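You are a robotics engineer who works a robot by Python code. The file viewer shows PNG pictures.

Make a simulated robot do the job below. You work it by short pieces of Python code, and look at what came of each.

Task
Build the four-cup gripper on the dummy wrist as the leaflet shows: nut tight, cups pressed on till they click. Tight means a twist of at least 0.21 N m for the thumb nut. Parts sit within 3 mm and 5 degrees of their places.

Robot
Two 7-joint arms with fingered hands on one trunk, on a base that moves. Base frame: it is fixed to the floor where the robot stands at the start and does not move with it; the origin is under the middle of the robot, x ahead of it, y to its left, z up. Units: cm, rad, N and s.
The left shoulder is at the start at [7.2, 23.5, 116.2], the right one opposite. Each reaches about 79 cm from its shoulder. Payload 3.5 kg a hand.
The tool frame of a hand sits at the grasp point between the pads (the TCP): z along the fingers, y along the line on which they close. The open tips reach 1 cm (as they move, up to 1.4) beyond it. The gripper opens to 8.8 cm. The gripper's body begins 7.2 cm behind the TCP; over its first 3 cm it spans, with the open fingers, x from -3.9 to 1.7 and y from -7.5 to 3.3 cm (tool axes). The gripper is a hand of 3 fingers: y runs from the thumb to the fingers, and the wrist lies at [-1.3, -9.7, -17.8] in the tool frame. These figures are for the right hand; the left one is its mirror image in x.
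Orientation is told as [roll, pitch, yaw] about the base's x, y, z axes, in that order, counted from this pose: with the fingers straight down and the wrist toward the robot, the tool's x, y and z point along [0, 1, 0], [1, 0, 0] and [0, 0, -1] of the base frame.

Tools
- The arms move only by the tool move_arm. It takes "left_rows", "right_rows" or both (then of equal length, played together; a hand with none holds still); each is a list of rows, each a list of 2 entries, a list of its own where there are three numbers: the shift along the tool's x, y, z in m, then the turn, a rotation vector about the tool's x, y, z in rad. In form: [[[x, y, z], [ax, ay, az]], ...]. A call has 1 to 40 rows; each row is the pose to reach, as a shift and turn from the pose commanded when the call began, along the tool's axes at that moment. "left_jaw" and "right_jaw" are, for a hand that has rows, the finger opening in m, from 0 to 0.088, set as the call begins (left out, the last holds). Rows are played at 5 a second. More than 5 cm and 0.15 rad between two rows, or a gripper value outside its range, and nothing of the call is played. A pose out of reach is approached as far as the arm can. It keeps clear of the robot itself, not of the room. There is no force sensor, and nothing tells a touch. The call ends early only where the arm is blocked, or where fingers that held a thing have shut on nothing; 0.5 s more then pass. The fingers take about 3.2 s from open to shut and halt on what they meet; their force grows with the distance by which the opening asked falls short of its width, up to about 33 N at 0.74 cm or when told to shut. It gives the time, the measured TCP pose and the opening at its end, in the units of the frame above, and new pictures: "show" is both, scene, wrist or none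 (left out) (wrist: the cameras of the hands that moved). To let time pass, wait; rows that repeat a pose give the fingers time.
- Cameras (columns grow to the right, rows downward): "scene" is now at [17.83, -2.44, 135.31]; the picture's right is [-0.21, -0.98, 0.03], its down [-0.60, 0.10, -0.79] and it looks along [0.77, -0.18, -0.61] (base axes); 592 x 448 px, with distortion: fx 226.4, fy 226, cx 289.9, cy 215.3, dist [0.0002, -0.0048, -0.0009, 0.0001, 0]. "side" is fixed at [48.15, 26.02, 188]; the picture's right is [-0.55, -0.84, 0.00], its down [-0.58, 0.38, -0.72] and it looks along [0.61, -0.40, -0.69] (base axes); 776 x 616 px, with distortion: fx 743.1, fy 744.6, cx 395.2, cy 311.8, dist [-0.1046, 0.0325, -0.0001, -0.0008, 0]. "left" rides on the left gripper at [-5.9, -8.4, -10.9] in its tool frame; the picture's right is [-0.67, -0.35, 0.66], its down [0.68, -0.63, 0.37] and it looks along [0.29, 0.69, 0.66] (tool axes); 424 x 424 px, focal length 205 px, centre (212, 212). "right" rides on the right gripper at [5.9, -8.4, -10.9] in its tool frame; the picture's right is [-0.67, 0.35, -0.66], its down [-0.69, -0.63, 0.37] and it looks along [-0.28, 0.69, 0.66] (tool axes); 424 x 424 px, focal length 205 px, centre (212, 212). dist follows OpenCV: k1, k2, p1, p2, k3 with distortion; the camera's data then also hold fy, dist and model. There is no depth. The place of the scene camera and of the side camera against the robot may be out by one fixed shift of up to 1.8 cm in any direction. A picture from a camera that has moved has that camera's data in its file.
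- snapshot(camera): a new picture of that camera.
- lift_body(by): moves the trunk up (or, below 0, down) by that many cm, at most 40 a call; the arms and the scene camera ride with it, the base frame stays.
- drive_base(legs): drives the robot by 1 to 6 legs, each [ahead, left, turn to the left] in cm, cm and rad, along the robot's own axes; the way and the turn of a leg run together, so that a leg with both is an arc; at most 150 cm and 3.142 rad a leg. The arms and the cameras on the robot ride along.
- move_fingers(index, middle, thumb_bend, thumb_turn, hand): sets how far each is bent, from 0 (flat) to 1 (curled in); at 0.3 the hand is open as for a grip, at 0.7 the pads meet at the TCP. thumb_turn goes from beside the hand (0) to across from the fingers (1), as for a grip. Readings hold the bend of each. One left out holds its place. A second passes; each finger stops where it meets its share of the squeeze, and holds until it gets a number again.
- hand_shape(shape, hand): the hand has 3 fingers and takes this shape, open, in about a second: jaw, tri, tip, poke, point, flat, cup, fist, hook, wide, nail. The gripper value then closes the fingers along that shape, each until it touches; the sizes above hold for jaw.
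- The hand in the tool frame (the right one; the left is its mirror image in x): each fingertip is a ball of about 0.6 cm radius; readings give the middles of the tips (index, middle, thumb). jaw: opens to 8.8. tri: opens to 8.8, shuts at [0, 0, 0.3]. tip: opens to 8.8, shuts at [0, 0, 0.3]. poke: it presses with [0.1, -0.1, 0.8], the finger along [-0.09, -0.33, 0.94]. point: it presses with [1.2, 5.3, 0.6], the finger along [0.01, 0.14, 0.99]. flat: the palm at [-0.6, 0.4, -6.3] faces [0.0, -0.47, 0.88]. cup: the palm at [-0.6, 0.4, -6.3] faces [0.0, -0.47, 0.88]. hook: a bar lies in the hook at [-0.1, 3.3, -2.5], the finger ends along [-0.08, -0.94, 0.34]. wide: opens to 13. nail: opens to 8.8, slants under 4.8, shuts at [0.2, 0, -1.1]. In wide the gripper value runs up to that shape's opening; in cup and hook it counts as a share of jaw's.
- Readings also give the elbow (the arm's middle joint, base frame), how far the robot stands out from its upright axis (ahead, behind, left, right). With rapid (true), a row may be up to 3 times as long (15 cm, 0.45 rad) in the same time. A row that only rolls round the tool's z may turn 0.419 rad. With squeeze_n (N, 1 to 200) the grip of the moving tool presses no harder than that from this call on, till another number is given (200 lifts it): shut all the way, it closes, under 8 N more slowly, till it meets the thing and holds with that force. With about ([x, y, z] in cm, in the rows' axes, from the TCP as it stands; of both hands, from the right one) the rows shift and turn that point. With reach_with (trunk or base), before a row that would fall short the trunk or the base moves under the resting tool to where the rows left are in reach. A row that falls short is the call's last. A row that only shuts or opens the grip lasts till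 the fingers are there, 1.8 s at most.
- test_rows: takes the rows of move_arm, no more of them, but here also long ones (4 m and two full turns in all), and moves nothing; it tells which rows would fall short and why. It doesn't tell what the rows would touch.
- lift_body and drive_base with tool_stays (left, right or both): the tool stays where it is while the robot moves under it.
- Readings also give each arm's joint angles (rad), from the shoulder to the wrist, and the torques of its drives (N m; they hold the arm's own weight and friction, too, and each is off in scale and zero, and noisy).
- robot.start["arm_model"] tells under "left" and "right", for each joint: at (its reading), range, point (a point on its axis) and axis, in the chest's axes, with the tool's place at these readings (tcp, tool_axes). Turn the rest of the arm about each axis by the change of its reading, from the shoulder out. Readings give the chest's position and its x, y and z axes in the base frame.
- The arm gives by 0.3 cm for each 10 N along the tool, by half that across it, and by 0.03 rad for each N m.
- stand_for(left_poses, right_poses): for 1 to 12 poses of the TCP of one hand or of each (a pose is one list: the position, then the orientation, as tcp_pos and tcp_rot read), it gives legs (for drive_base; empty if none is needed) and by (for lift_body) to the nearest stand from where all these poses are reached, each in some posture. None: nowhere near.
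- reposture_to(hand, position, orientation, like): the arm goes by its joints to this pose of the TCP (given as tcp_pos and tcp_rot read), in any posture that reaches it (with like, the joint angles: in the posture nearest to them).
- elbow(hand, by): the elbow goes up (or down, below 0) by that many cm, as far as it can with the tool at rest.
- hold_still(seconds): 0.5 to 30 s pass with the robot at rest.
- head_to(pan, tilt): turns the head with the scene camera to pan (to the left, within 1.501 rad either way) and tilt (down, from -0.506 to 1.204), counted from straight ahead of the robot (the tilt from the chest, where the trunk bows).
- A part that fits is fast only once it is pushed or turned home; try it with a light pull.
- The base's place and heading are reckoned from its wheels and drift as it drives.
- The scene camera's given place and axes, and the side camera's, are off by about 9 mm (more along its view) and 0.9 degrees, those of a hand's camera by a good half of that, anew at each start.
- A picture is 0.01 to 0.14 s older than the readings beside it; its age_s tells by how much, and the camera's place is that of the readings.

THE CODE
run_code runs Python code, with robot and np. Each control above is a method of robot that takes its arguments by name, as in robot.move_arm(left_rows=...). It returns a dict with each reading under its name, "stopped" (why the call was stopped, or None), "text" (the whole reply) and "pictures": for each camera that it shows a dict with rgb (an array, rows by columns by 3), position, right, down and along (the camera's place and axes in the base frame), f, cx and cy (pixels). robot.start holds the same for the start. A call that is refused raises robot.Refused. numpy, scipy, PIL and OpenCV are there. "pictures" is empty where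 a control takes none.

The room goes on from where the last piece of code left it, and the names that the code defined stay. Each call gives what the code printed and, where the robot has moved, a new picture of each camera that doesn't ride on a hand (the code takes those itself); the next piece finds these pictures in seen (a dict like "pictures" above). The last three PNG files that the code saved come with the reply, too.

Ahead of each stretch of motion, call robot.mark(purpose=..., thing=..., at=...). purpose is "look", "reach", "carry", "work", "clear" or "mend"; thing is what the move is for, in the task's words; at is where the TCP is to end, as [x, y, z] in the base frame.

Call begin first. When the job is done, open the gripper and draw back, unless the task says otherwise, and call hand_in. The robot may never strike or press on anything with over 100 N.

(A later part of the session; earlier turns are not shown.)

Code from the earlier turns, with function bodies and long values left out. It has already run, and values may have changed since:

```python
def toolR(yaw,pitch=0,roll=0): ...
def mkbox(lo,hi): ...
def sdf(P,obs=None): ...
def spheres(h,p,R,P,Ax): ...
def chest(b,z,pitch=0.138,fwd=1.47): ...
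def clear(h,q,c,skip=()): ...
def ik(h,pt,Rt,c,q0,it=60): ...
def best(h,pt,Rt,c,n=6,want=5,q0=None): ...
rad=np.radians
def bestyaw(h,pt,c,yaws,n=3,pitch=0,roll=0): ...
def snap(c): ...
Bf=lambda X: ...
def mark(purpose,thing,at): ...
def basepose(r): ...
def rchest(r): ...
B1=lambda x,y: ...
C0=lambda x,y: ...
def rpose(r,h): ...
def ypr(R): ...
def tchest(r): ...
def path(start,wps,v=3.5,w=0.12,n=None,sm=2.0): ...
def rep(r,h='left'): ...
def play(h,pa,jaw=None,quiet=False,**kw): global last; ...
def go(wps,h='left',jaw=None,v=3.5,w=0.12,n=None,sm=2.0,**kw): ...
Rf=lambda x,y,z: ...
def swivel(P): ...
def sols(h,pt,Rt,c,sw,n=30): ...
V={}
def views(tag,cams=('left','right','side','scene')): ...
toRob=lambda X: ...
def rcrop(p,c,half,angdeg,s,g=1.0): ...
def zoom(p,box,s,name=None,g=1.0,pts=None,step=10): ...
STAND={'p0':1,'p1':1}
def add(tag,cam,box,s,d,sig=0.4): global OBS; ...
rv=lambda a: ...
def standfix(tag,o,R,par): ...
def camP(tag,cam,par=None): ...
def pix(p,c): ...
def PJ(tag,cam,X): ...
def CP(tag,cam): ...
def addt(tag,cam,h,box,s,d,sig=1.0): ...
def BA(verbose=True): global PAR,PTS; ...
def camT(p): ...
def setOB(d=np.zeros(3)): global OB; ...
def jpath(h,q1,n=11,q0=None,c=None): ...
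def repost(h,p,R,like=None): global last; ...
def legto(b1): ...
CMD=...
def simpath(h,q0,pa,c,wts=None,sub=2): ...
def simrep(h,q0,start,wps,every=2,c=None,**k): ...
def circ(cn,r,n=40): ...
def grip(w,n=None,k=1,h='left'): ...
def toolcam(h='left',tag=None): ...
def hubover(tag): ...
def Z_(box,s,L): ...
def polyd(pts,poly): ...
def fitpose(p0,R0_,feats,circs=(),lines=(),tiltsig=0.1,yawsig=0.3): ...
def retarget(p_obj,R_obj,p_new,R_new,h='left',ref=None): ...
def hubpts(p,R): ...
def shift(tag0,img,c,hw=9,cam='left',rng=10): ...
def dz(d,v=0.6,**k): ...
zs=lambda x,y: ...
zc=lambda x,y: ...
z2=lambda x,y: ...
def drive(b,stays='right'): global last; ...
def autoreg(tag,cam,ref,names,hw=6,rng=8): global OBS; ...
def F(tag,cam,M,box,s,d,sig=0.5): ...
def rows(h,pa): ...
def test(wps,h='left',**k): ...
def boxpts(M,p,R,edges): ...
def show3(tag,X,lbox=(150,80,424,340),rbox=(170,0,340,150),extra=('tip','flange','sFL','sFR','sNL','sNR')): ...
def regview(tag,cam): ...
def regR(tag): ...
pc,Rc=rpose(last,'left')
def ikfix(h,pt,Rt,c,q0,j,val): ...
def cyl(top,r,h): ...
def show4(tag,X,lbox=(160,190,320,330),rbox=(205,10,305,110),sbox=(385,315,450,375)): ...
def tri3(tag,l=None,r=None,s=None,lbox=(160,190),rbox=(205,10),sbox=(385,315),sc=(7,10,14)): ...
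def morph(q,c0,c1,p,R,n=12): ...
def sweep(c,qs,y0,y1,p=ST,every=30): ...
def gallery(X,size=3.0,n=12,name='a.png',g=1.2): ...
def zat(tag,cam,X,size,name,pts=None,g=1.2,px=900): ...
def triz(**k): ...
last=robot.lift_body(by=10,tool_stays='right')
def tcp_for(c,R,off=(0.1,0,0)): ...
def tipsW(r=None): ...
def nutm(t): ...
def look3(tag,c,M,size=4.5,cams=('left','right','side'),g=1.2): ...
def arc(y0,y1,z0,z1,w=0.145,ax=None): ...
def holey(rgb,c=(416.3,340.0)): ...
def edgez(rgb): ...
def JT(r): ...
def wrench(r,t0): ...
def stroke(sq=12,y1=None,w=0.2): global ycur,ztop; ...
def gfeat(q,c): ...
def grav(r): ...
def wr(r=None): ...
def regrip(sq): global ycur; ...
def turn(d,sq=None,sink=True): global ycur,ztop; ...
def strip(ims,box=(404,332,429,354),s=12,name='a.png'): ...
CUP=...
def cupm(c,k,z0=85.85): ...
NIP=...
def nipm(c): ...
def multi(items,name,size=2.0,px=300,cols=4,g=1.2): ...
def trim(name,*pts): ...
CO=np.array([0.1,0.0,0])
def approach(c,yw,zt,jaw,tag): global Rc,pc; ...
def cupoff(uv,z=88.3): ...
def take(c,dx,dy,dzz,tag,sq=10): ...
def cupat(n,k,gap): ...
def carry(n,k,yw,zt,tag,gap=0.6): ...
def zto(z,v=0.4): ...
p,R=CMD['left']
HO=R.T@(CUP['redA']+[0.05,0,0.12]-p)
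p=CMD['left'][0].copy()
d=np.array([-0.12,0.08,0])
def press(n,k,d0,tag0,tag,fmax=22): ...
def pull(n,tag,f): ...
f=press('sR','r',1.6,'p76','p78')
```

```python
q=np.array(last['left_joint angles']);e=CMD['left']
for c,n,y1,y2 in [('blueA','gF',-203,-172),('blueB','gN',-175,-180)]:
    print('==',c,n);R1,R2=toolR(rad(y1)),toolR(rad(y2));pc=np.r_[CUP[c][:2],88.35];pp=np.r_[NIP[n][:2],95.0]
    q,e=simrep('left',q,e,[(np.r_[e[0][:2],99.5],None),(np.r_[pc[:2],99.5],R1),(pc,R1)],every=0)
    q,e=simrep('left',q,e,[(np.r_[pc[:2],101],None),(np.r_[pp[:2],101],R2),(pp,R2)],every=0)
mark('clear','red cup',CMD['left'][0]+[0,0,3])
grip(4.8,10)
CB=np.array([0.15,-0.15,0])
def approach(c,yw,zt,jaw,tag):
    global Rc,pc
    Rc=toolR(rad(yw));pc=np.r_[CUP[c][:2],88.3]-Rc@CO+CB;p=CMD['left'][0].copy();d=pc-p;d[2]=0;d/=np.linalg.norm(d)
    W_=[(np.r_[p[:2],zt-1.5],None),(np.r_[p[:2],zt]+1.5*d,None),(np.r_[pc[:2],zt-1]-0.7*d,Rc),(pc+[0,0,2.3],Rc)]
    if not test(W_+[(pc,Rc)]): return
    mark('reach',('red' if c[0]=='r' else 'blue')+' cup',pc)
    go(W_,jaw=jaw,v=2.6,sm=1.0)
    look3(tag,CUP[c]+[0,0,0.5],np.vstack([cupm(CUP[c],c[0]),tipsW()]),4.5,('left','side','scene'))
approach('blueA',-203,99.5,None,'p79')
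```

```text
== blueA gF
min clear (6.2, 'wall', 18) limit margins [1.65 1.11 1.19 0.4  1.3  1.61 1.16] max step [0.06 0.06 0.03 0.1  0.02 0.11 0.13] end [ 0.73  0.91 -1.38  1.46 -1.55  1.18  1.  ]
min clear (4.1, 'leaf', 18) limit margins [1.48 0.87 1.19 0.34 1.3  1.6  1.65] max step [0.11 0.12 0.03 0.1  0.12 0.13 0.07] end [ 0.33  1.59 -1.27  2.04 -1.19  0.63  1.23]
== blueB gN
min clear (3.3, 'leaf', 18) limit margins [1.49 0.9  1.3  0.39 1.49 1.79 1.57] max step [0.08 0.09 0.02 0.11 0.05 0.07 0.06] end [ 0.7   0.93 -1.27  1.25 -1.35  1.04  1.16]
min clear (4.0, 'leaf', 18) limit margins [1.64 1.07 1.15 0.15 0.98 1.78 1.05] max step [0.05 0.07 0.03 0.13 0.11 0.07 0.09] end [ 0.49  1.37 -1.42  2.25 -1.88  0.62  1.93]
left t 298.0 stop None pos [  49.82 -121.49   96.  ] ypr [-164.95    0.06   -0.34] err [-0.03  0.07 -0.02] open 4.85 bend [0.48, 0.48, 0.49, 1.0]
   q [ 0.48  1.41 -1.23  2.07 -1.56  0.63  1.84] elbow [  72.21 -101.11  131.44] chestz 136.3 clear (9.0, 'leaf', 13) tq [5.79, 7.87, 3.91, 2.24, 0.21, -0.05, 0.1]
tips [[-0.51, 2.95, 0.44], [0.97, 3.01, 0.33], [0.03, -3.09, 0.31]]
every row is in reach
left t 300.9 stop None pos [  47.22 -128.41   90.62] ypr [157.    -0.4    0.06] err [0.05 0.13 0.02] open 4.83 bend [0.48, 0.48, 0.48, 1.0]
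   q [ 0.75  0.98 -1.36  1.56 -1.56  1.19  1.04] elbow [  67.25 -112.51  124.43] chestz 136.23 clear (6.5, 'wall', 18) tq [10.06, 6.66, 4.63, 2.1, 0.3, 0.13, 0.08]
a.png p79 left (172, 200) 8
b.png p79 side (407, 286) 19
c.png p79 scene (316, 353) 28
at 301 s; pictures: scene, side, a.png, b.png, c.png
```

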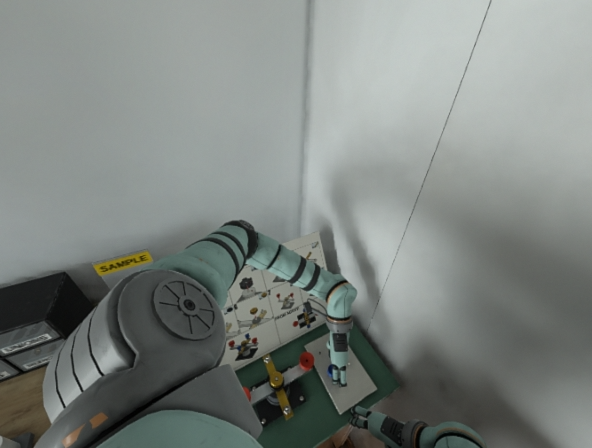

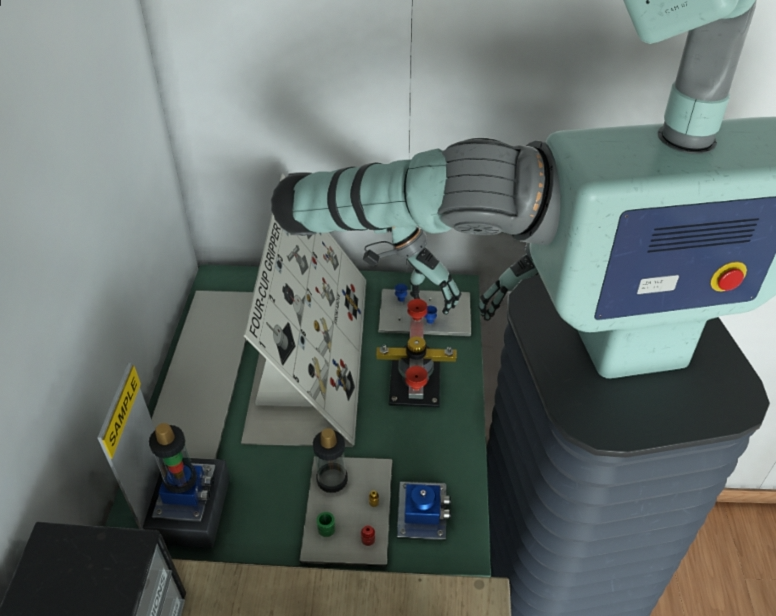

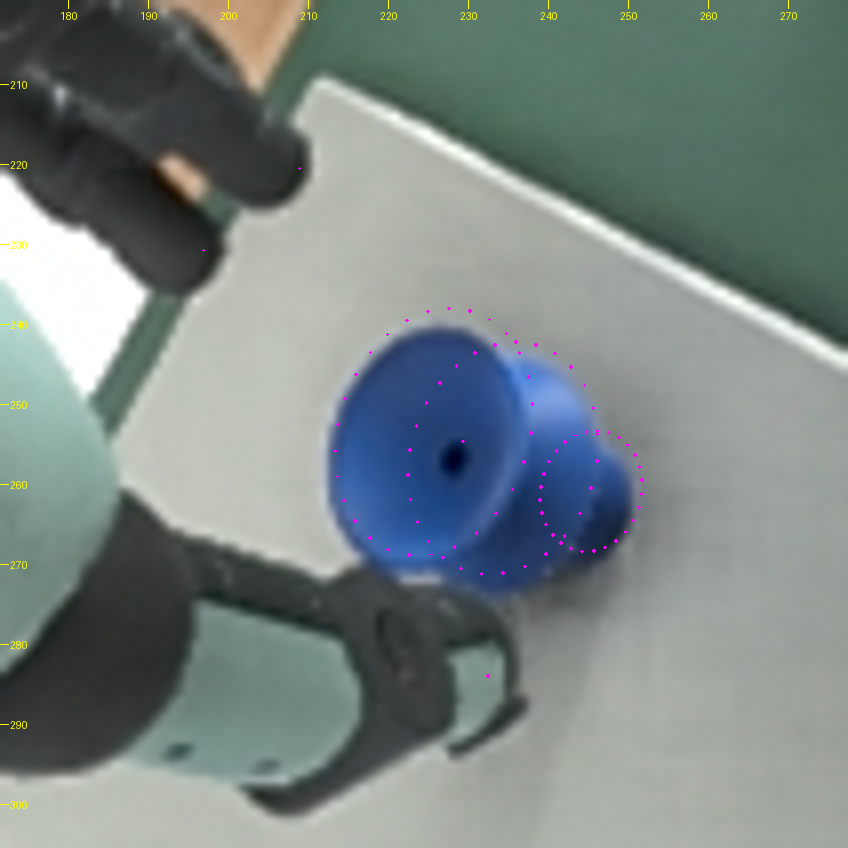

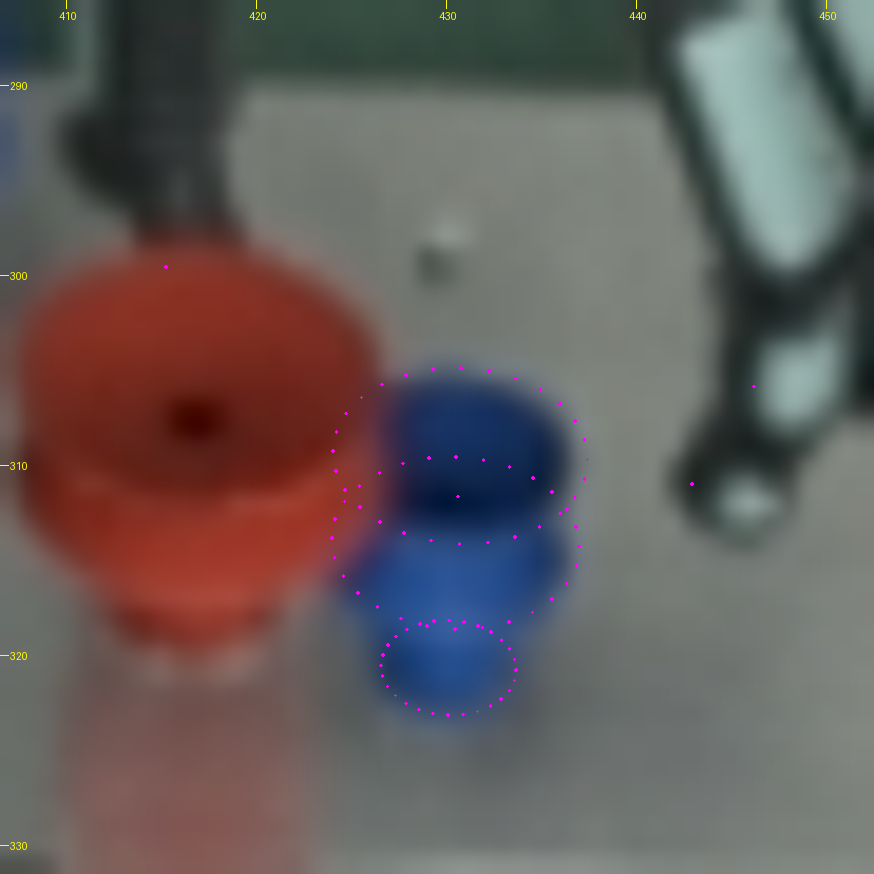

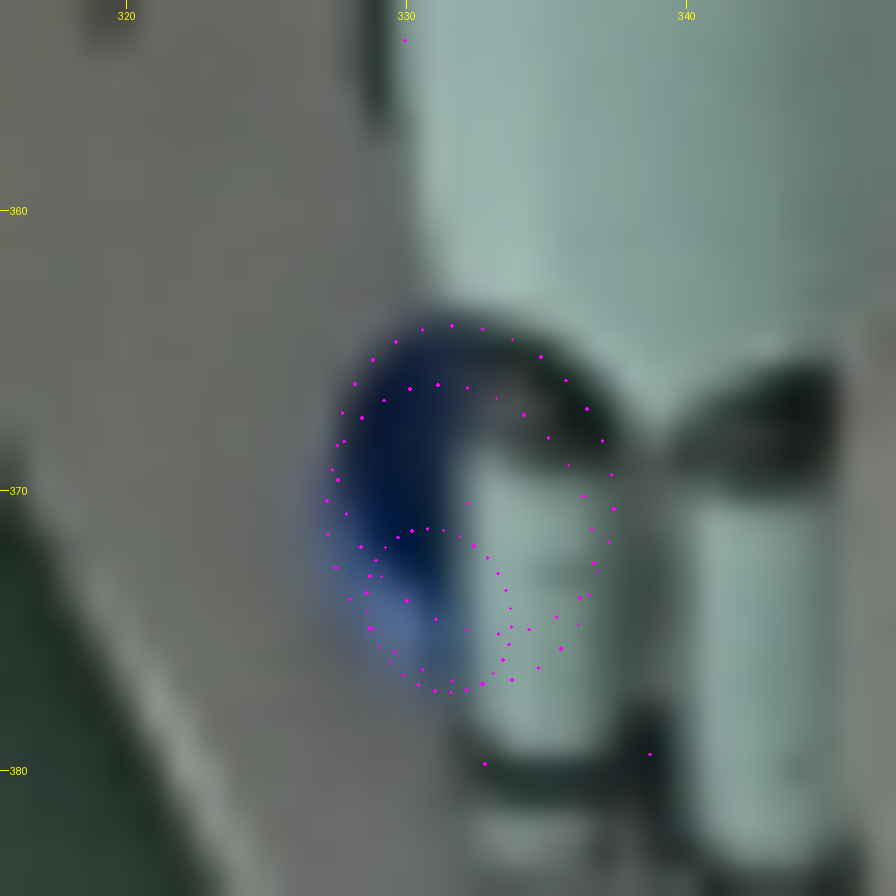

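```python
o=cupoff((454,459))
take('blueA',o[0]-0.2,o[1]-0.06,-2.2,'p80');print(wr())
```

```text
[  46.98 -128.69   88.3 ] tool [0.35 0.1  2.32]
left t 302.1 stop None pos [  46.96 -128.65   88.34] ypr [157.    -0.4    0.11] err [-0.11  0.02 -0.06] open 4.83 bend [0.48, 0.48, 0.48, 1.0]
   q [ 0.73  0.92 -1.37  1.48 -1.55  1.18  1.  ] elbow [  66.3  -112.66  123.09] chestz 136.22 clear (6.2, 'wall', 18) tq [9.62, 6.23, 4.22, 2.02, 0.21, 0.12, 0.1]
left t 304.4 stop None pos [  46.96 -128.65   88.35] ypr [157.    -0.4    0.11] err [-0.11  0.01 -0.05] open 1.59 bend [0.62, 0.65, 0.59, 1.0]
   q [ 0.73  0.92 -1.37  1.48 -1.55  1.18  1.  ] elbow [  66.49 -112.88  123.01] chestz 136.23 clear (6.2, 'wall', 18) tq [9.93, 6.17, 4.13, 1.97, 0.33, 0.2, 0.09]
tips [[-0.43, 1.34, 0.38], [0.89, 1.14, 0.42], [0.02, -1.9, 0.32]]
a.png p80 left (160, 191) 8
b.png p80 side (407, 290) 19
c.png p80 scene (316, 355) 28
[ 0.02  0.06 -0.04  0.01  0.    0.  ]
at 304 s; pictures: scene, side, a.png, b.png, c.png
```

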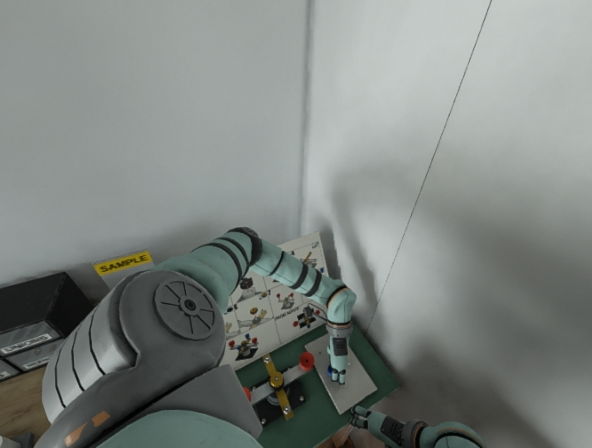

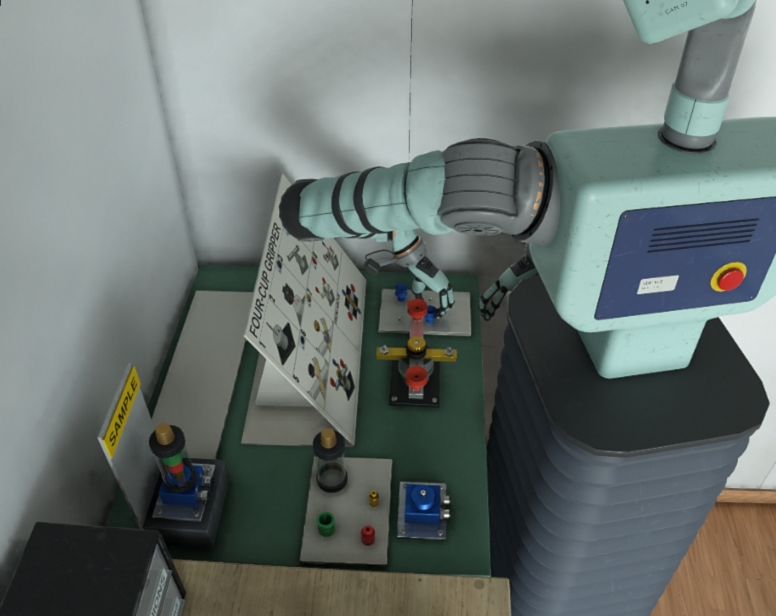

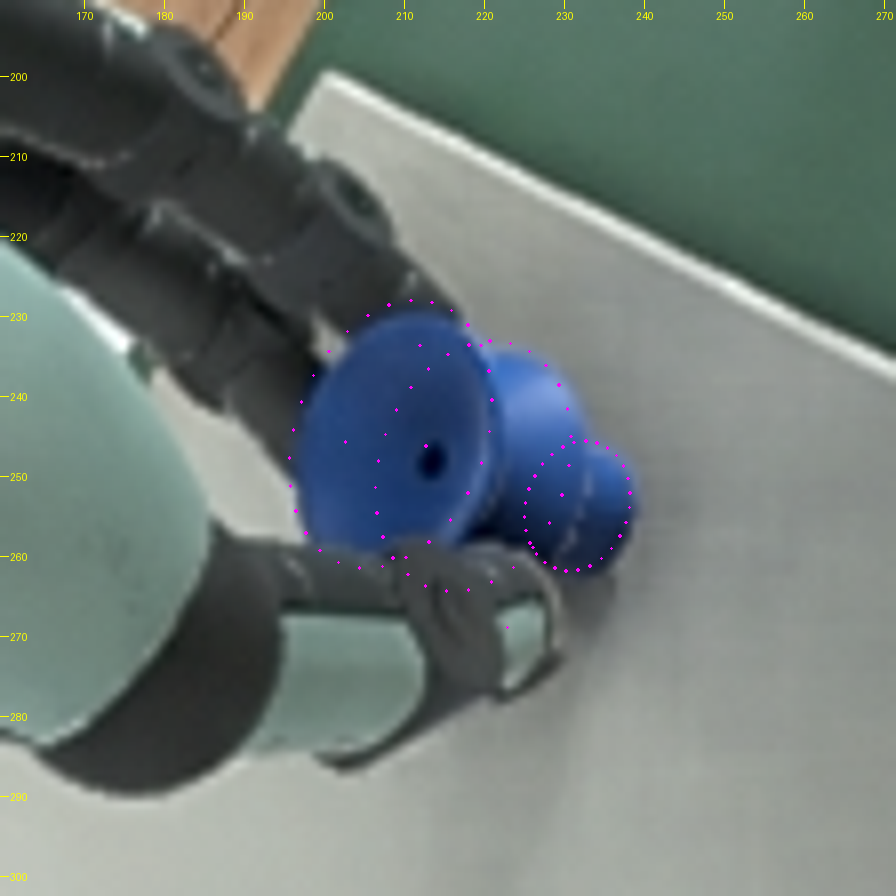

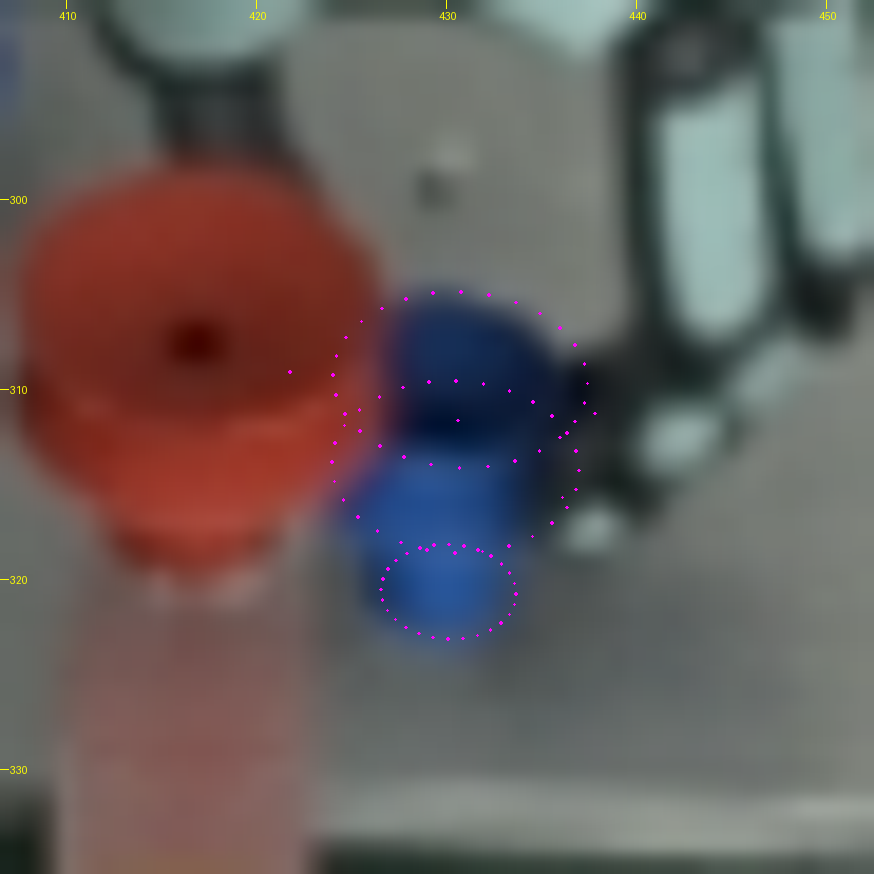

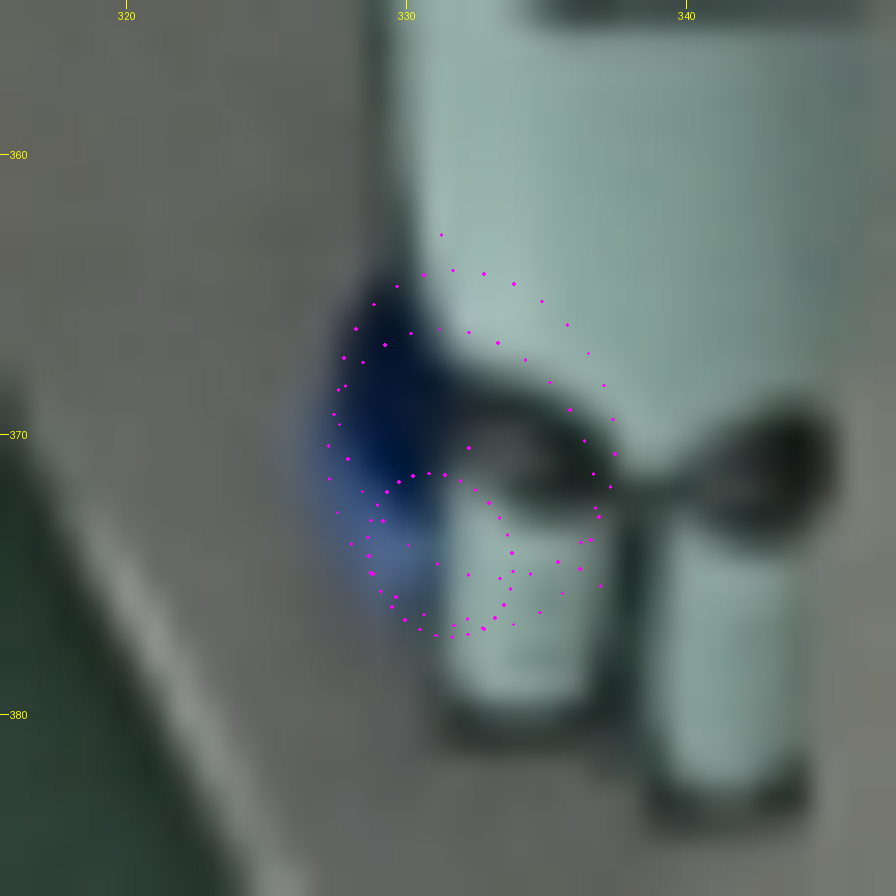

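```python
p,R=CMD['left'];HO=R.T@(CUP['blueA']+[0.05,0.0,0.12]-p);print(HO)
carry('gF','b',-172,100.6,'p81',gap=0.45);print(shift('p80',V['p81']['left'],(213,248)),last['left_fingertips'])
```

```text
[-0.15  0.11 -0.02]
every row is in reach
left t 307.5 stop None pos [  55.29 -113.44   97.21] ypr [-172.06   -0.23   -0.06] err [-0.19  0.07  0.06] open 1.62 bend [0.63, 0.66, 0.6, 1.0]
   q [ 0.31  1.65 -1.23  2.11 -1.18  0.65  1.24] elbow [ 72.84 -96.27 137.41] chestz 136.31 clear (5.2, 'leaf', 18) tq [4.3, 10.34, 2.99, 2.09, 0.17, 0.12, 0.11]
lBL [-0.75  0.25] 0.98; sNL [-1.25  0.  ] 0.93; sNR [-1.25  0.25] 0.79; sFR [-0.75 -0.25] 0.8; picL [-1.    0.25] 0.99; 
reg p81 right 0.7 [-0.17  0.38 -0.33 -0.26 -0.21 -0.14]
a.png p81 left (176, 204) 9
b.png p81 right (244, 39) 16
c.png p81 side (360, 317) 19
(array([0., 1.]), 0.88) [[-0.65, 1.37, 0.26], [0.97, 1.0, 0.34], [-0.02, -1.94, 0.18]]
at 308 s; pictures: scene, side, a.png, b.png, c.png
```

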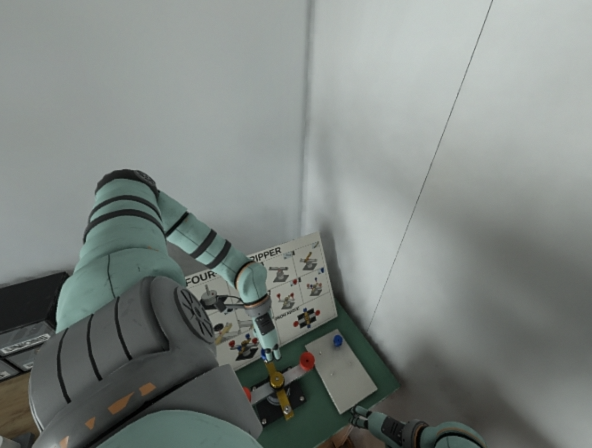

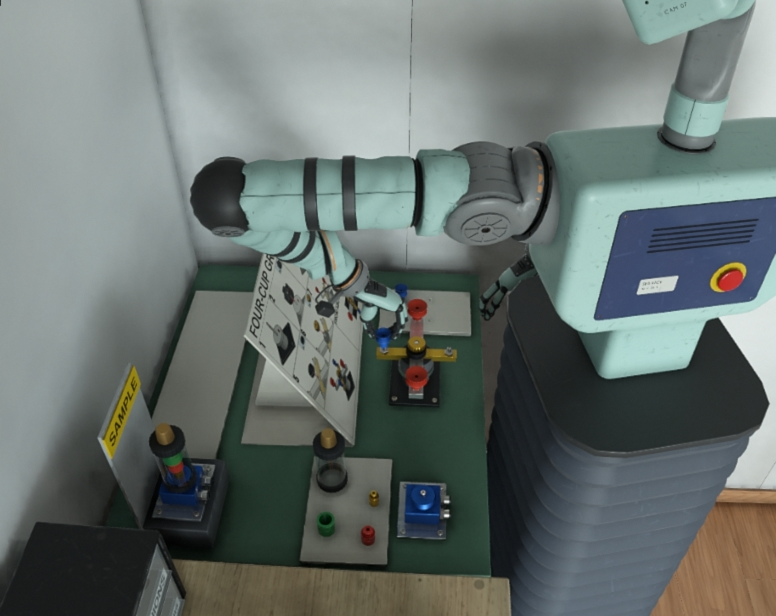

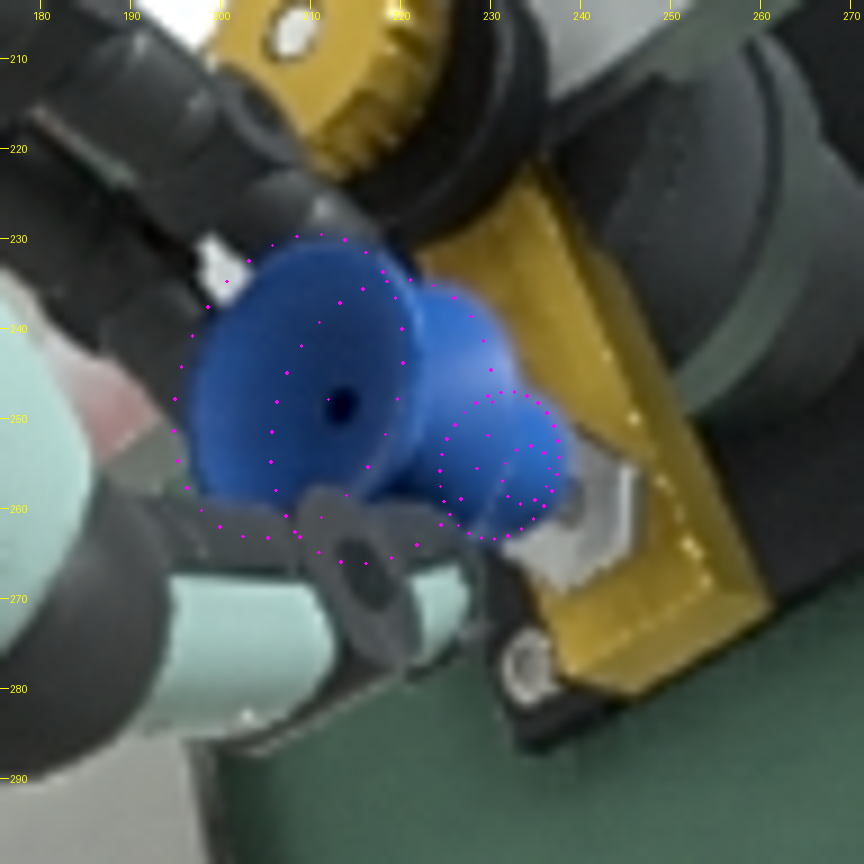

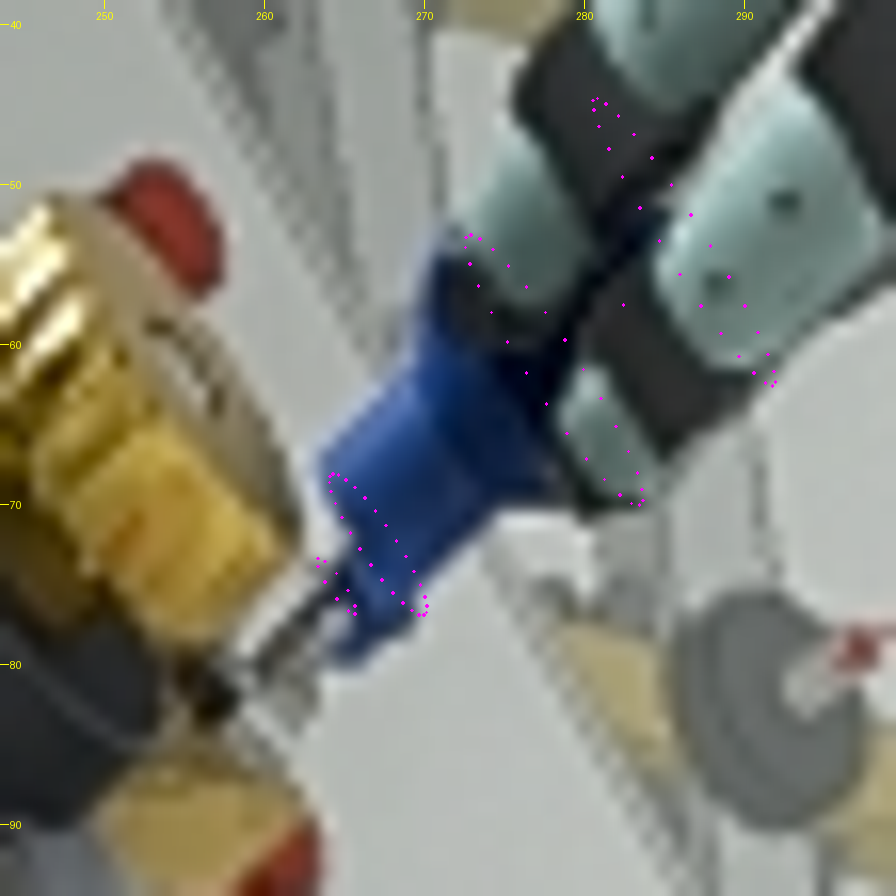

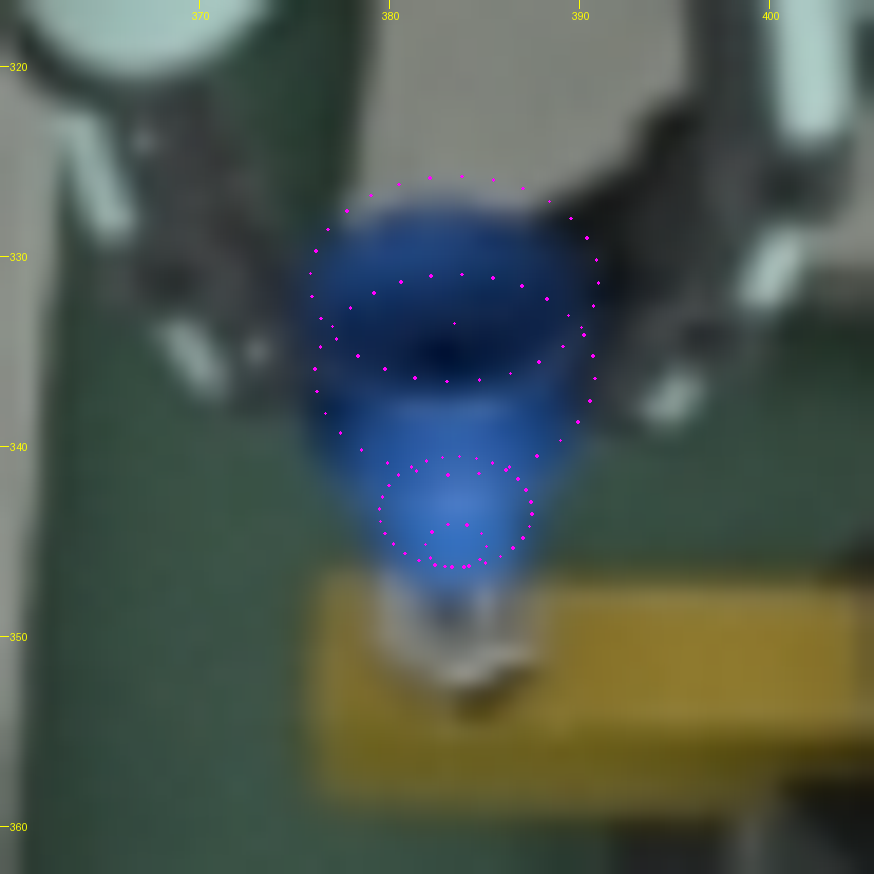

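```python
dz(np.array([-0.07,-0.24,-0.12]),v=0.25)
look3('p82',NIP['gF']+[0,0,1.0],cupat('gF','b',0.3),3.3);print(shift('p81',V['p82']['left'],(213,248)),wr())
```

```text
left t 308.3 stop None pos [  55.25 -113.6    96.96] ypr [-172.06   -0.23    0.06] err [-0.16  0.15 -0.07] open 1.77 bend [0.63, 0.67, 0.58, 1.0]
   q [ 0.32  1.64 -1.23  2.1  -1.18  0.65  1.24] elbow [ 72.89 -96.63 136.9 ] chestz 136.31 clear (5.1, 'leaf', 18) tq [3.91, 10.15, 3.16, 1.9, 0.22, 0.11, 0.1]
lBL [-0.5   0.25] 0.99; sNL [-1.  0.] 0.97; sNR [-1.5  0. ] 0.85; sFR [-2. -2.] 0.81; picL [-1.   0.5] 0.99; 
reg p82 right 0.8 [-0.29  0.43 -0.29 -0.32 -0.16 -0.51]
a.png p82 left (186, 211) 11
b.png p82 right (247, 46) 19
c.png p82 side (364, 322) 23
(array([0.75, 0.  ]), 0.95) [ 0.34  0.19  0.34 -0.01 -0.01  0.03]
at 308 s; pictures: scene, side, a.png, b.png, c.png
```

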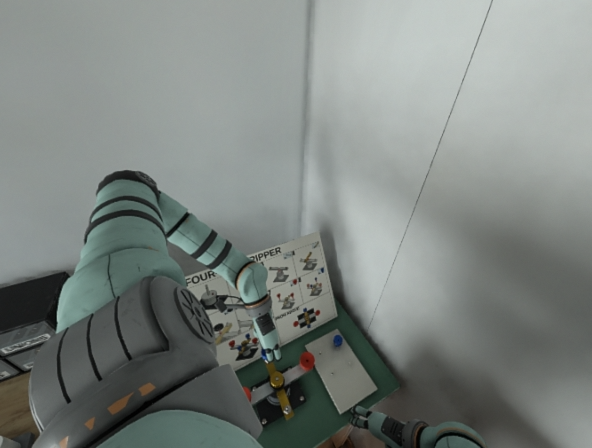

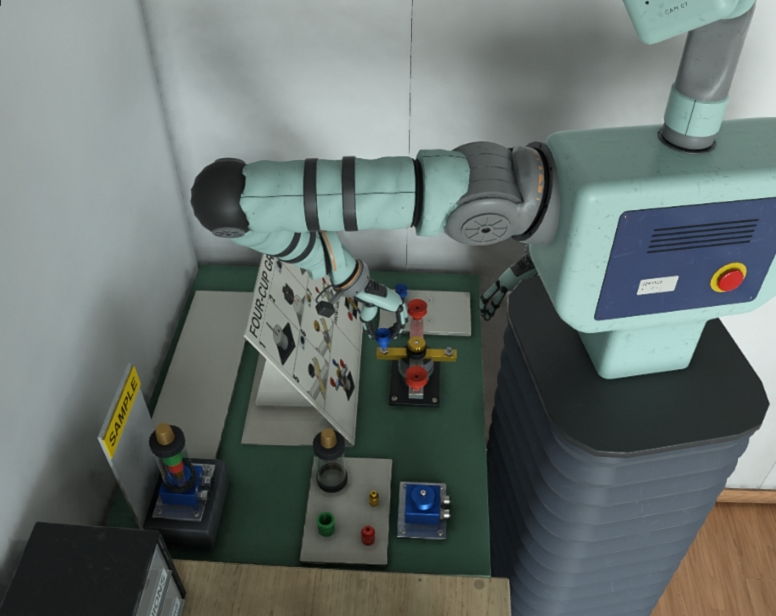

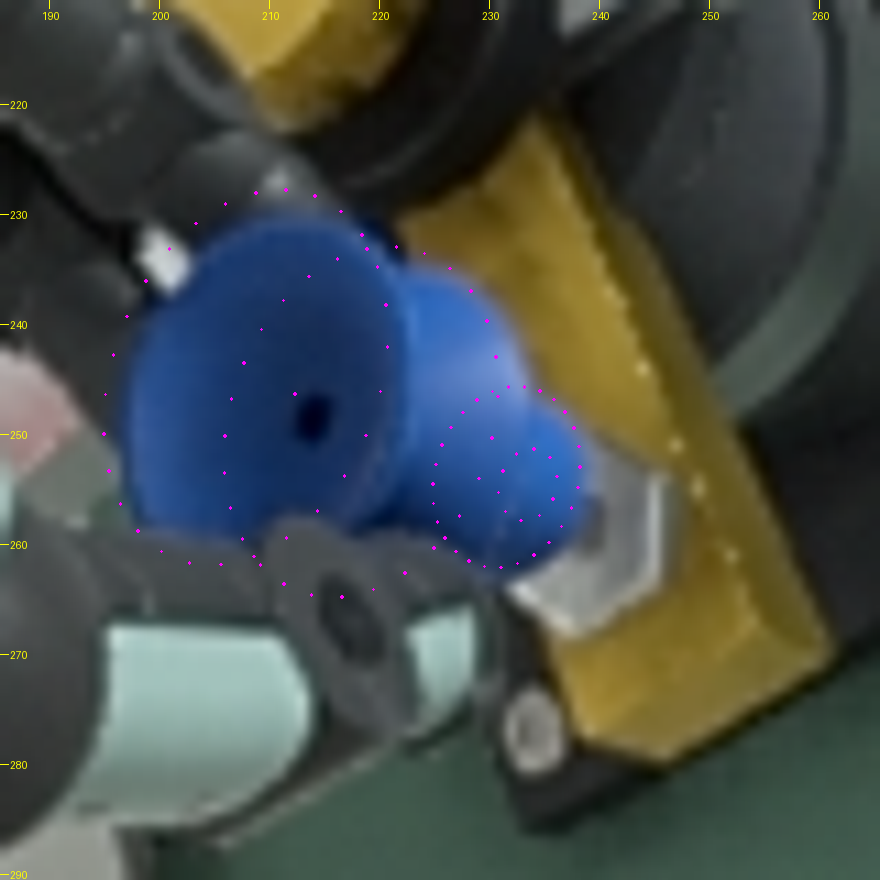

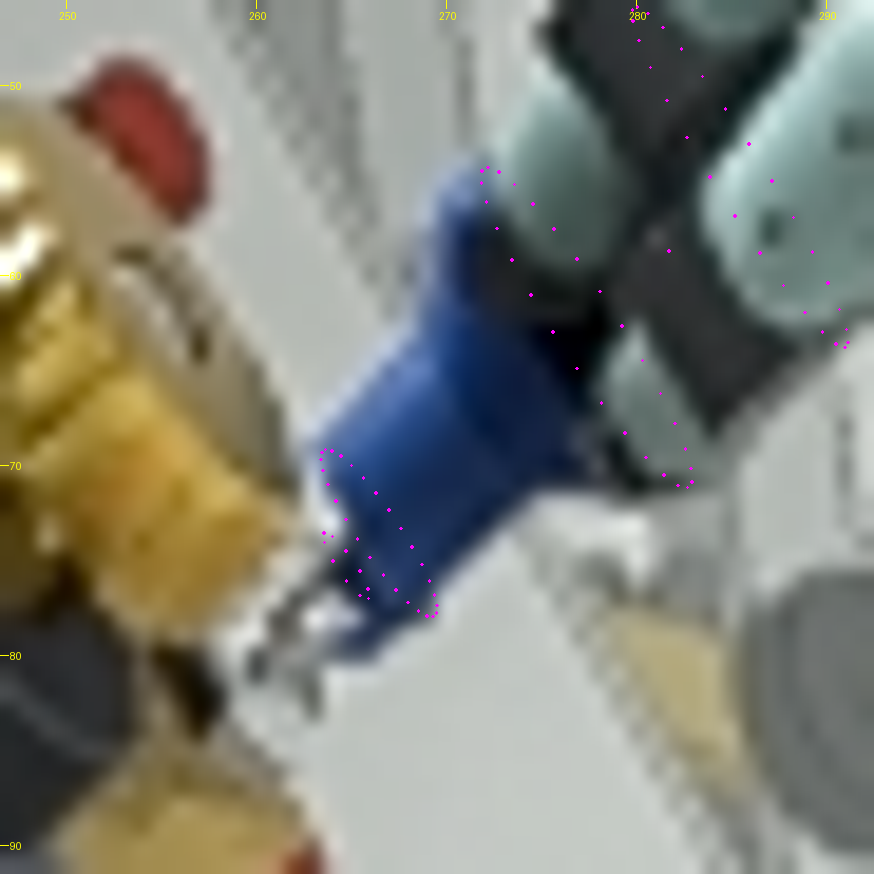

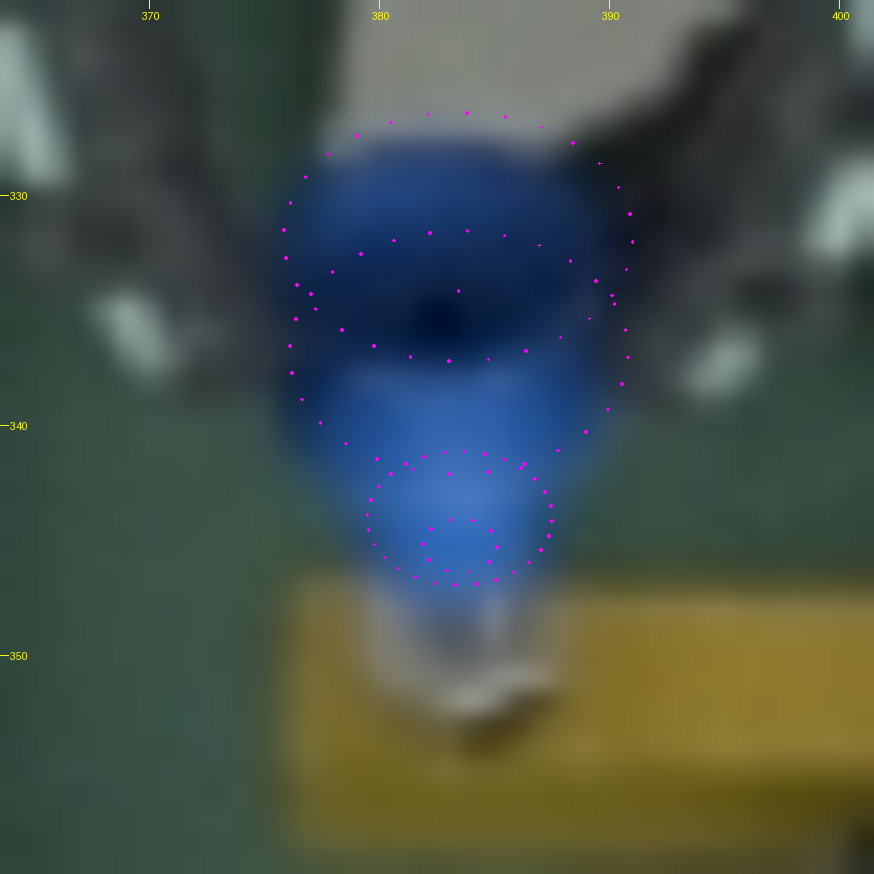

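```python
p=CMD['left'][0].copy();d=np.array([-0.05,-0.15,0])
play('left',[(p+d*f+[0,0,z],CMD['left'][1]) for f,z in ((1,-0.03),(1,-0.18),(1,-0.42),(1,-0.65))]);print(wr())
look3('p83',NIP['gF']+[0,0,1.0],cupat('gF','b',-0.3),3.3);print(shift('p82',V['p83']['left'],(213,248)))
```

```text
left t 309.4 stop None pos [  55.34 -113.72   96.38] ypr [-172.06   -0.23   -0.06] err [-0.02  0.19  0.  ] open 1.66 bend [0.63, 0.66, 0.59, 1.0]
   q [ 0.32  1.62 -1.23  2.08 -1.2   0.65  1.25] elbow [ 72.51 -96.62 136.26] chestz 136.31 clear (4.9, 'leaf', 18) tq [3.82, 9.2, 2.99, 1.93, 0.19, 0.07, 0.14]
[-0.69 -0.21 -1.92  0.02 -0.01  0.06]
lBL [-0.5   0.25] 0.99; sNL [-1.  0.] 0.97; sNR [-1.25  0.25] 0.86; sFR [-0.75 -0.25] 0.81; picL [-1.   0.5] 0.99; 
reg p83 right 0.8 [-0.24  0.43 -0.35 -0.28 -0.11 -0.47]
a.png p83 left (183, 209) 11
b.png p83 right (247, 46) 19
c.png p83 side (364, 322) 23
(array([-0.5,  0. ]), 0.95)
at 309 s; pictures: scene, side, a.png, b.png, c.png
```

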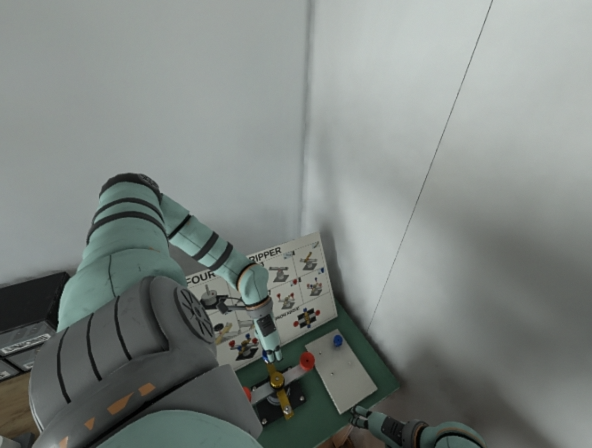

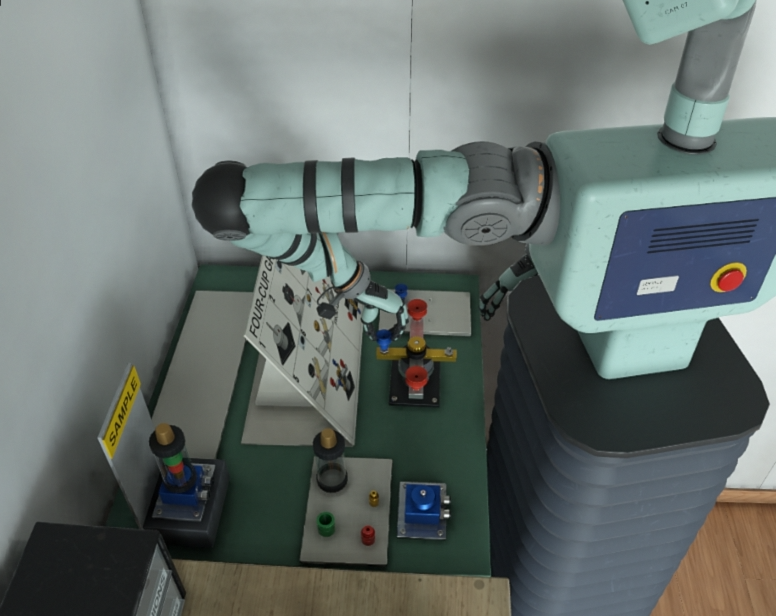

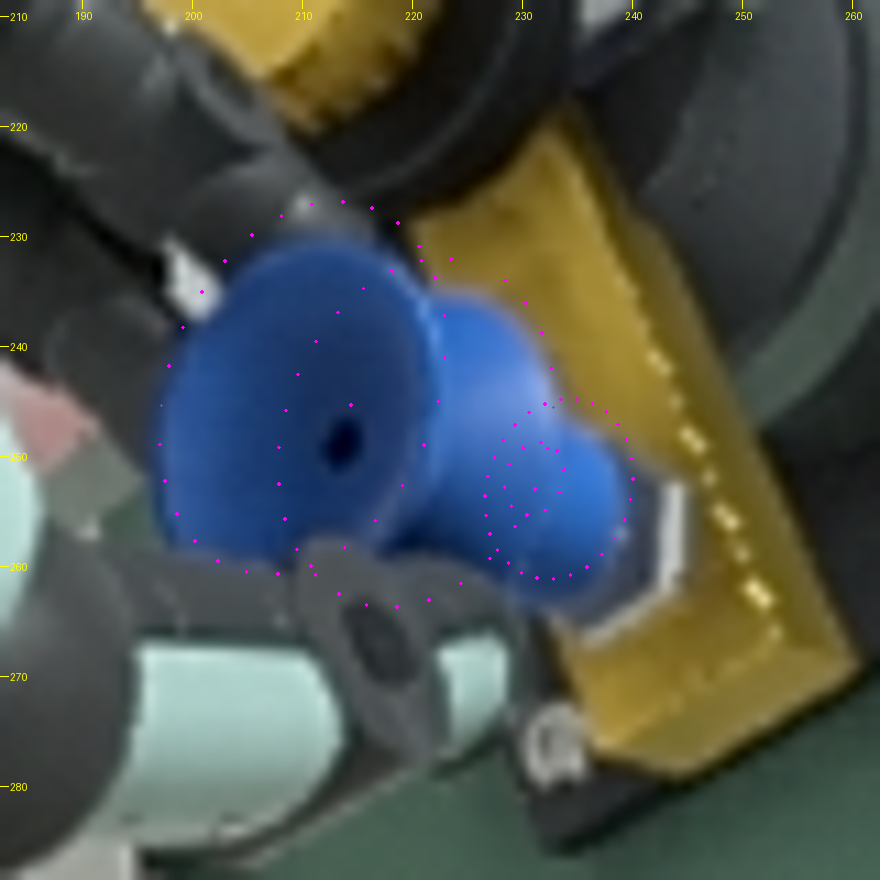

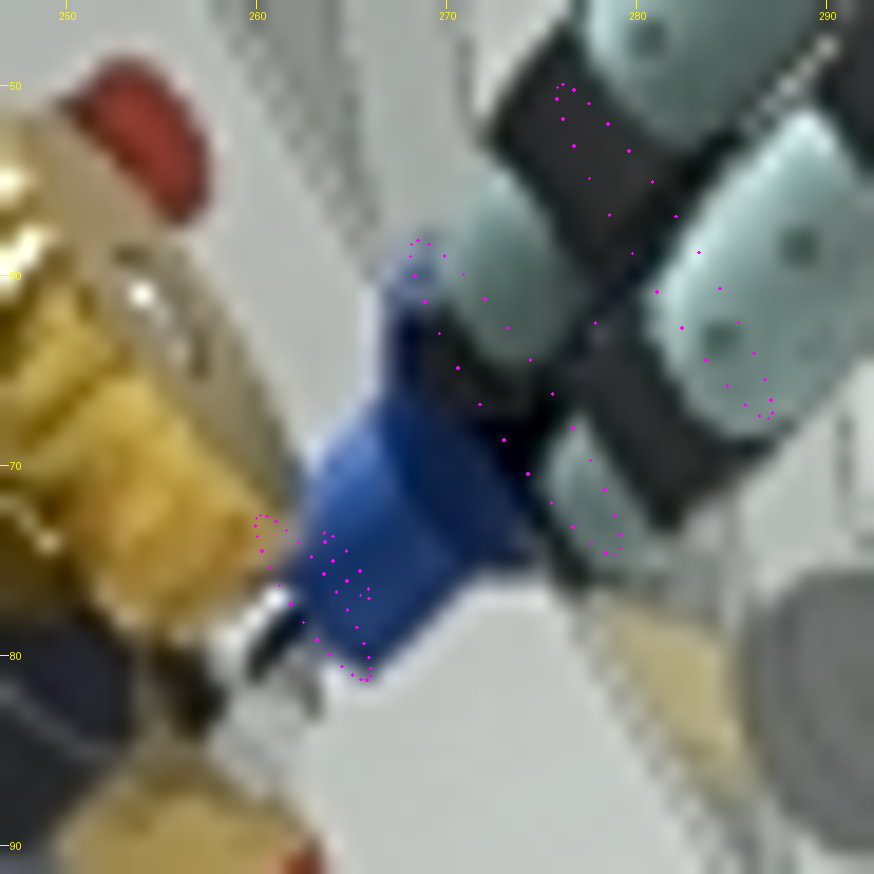

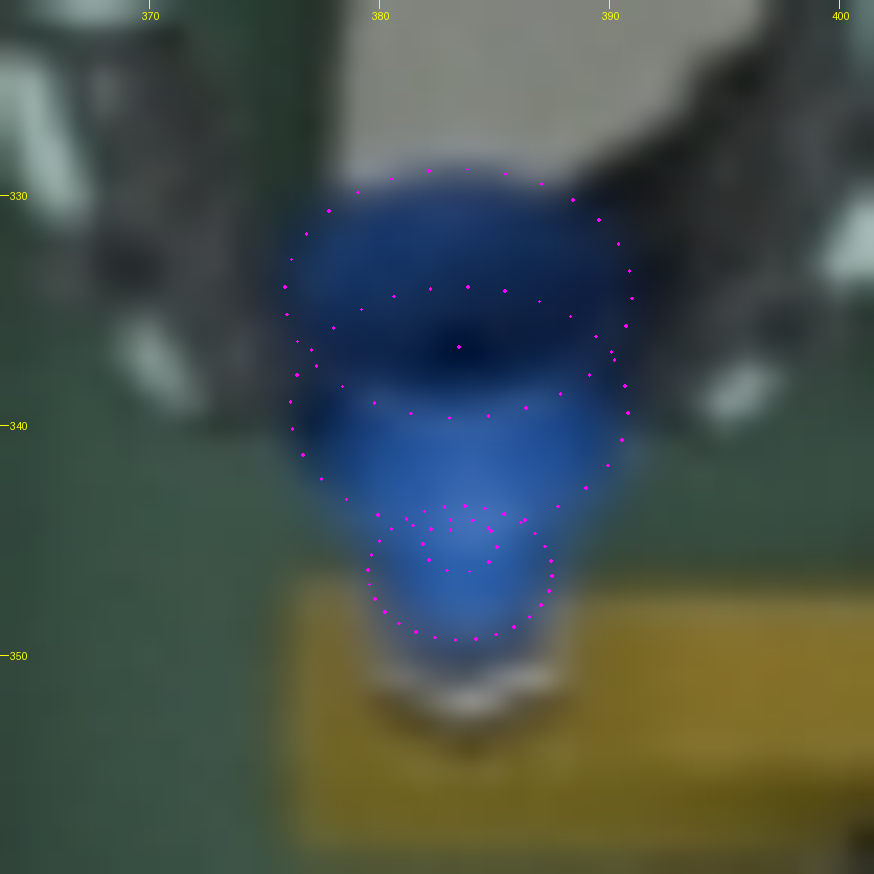

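```python
dz(-0.6,v=0.35,quiet=True);w_=wr();print(w_,shift('p82',snap('left'),(213,248)))
if w_[2]>-8:
    f=press('gF','b',1.0,'p83','p84')
    if f<-20: pull('gF','p84',f)
    else: look3('p84x',NIP['gF']+[0,0,1.0],cupat('gF','b',-1.0),3.3)
print(last['left_fingertips'])
```

```text
[-0.52 -1.76 -2.61 -0.    0.03 -0.03] (array([-1.  ,  0.25]), 0.93)
94.78 [  55.22 -113.78   95.54] [ -2.22   0.34 -22.34   0.02   0.02  -0.1 ] 1.57 (array([-1.25, -1.  ]), 0.95) None
[  55.28 -113.79   95.75] [-1.09 -0.17 -6.62  0.01 -0.01  0.02]
[  55.39 -113.7    95.9 ] [-0.74  0.85  2.2   0.04  0.   -0.06] 1.56
(array([0., 0.]), 1.0) (array([0., 0.]), 1.0)
(array([0.25, 1.25]), 0.94) (array([0.25, 0.  ]), 1.0)
(array([1.25, 1.  ]), 0.95) (array([0., 0.]), 1.0)
[[-0.57, 1.52, 0.47], [0.92, 0.96, 0.36], [0.15, -1.94, 0.24]]
at 314 s; pictures: scene, side, a.png
```

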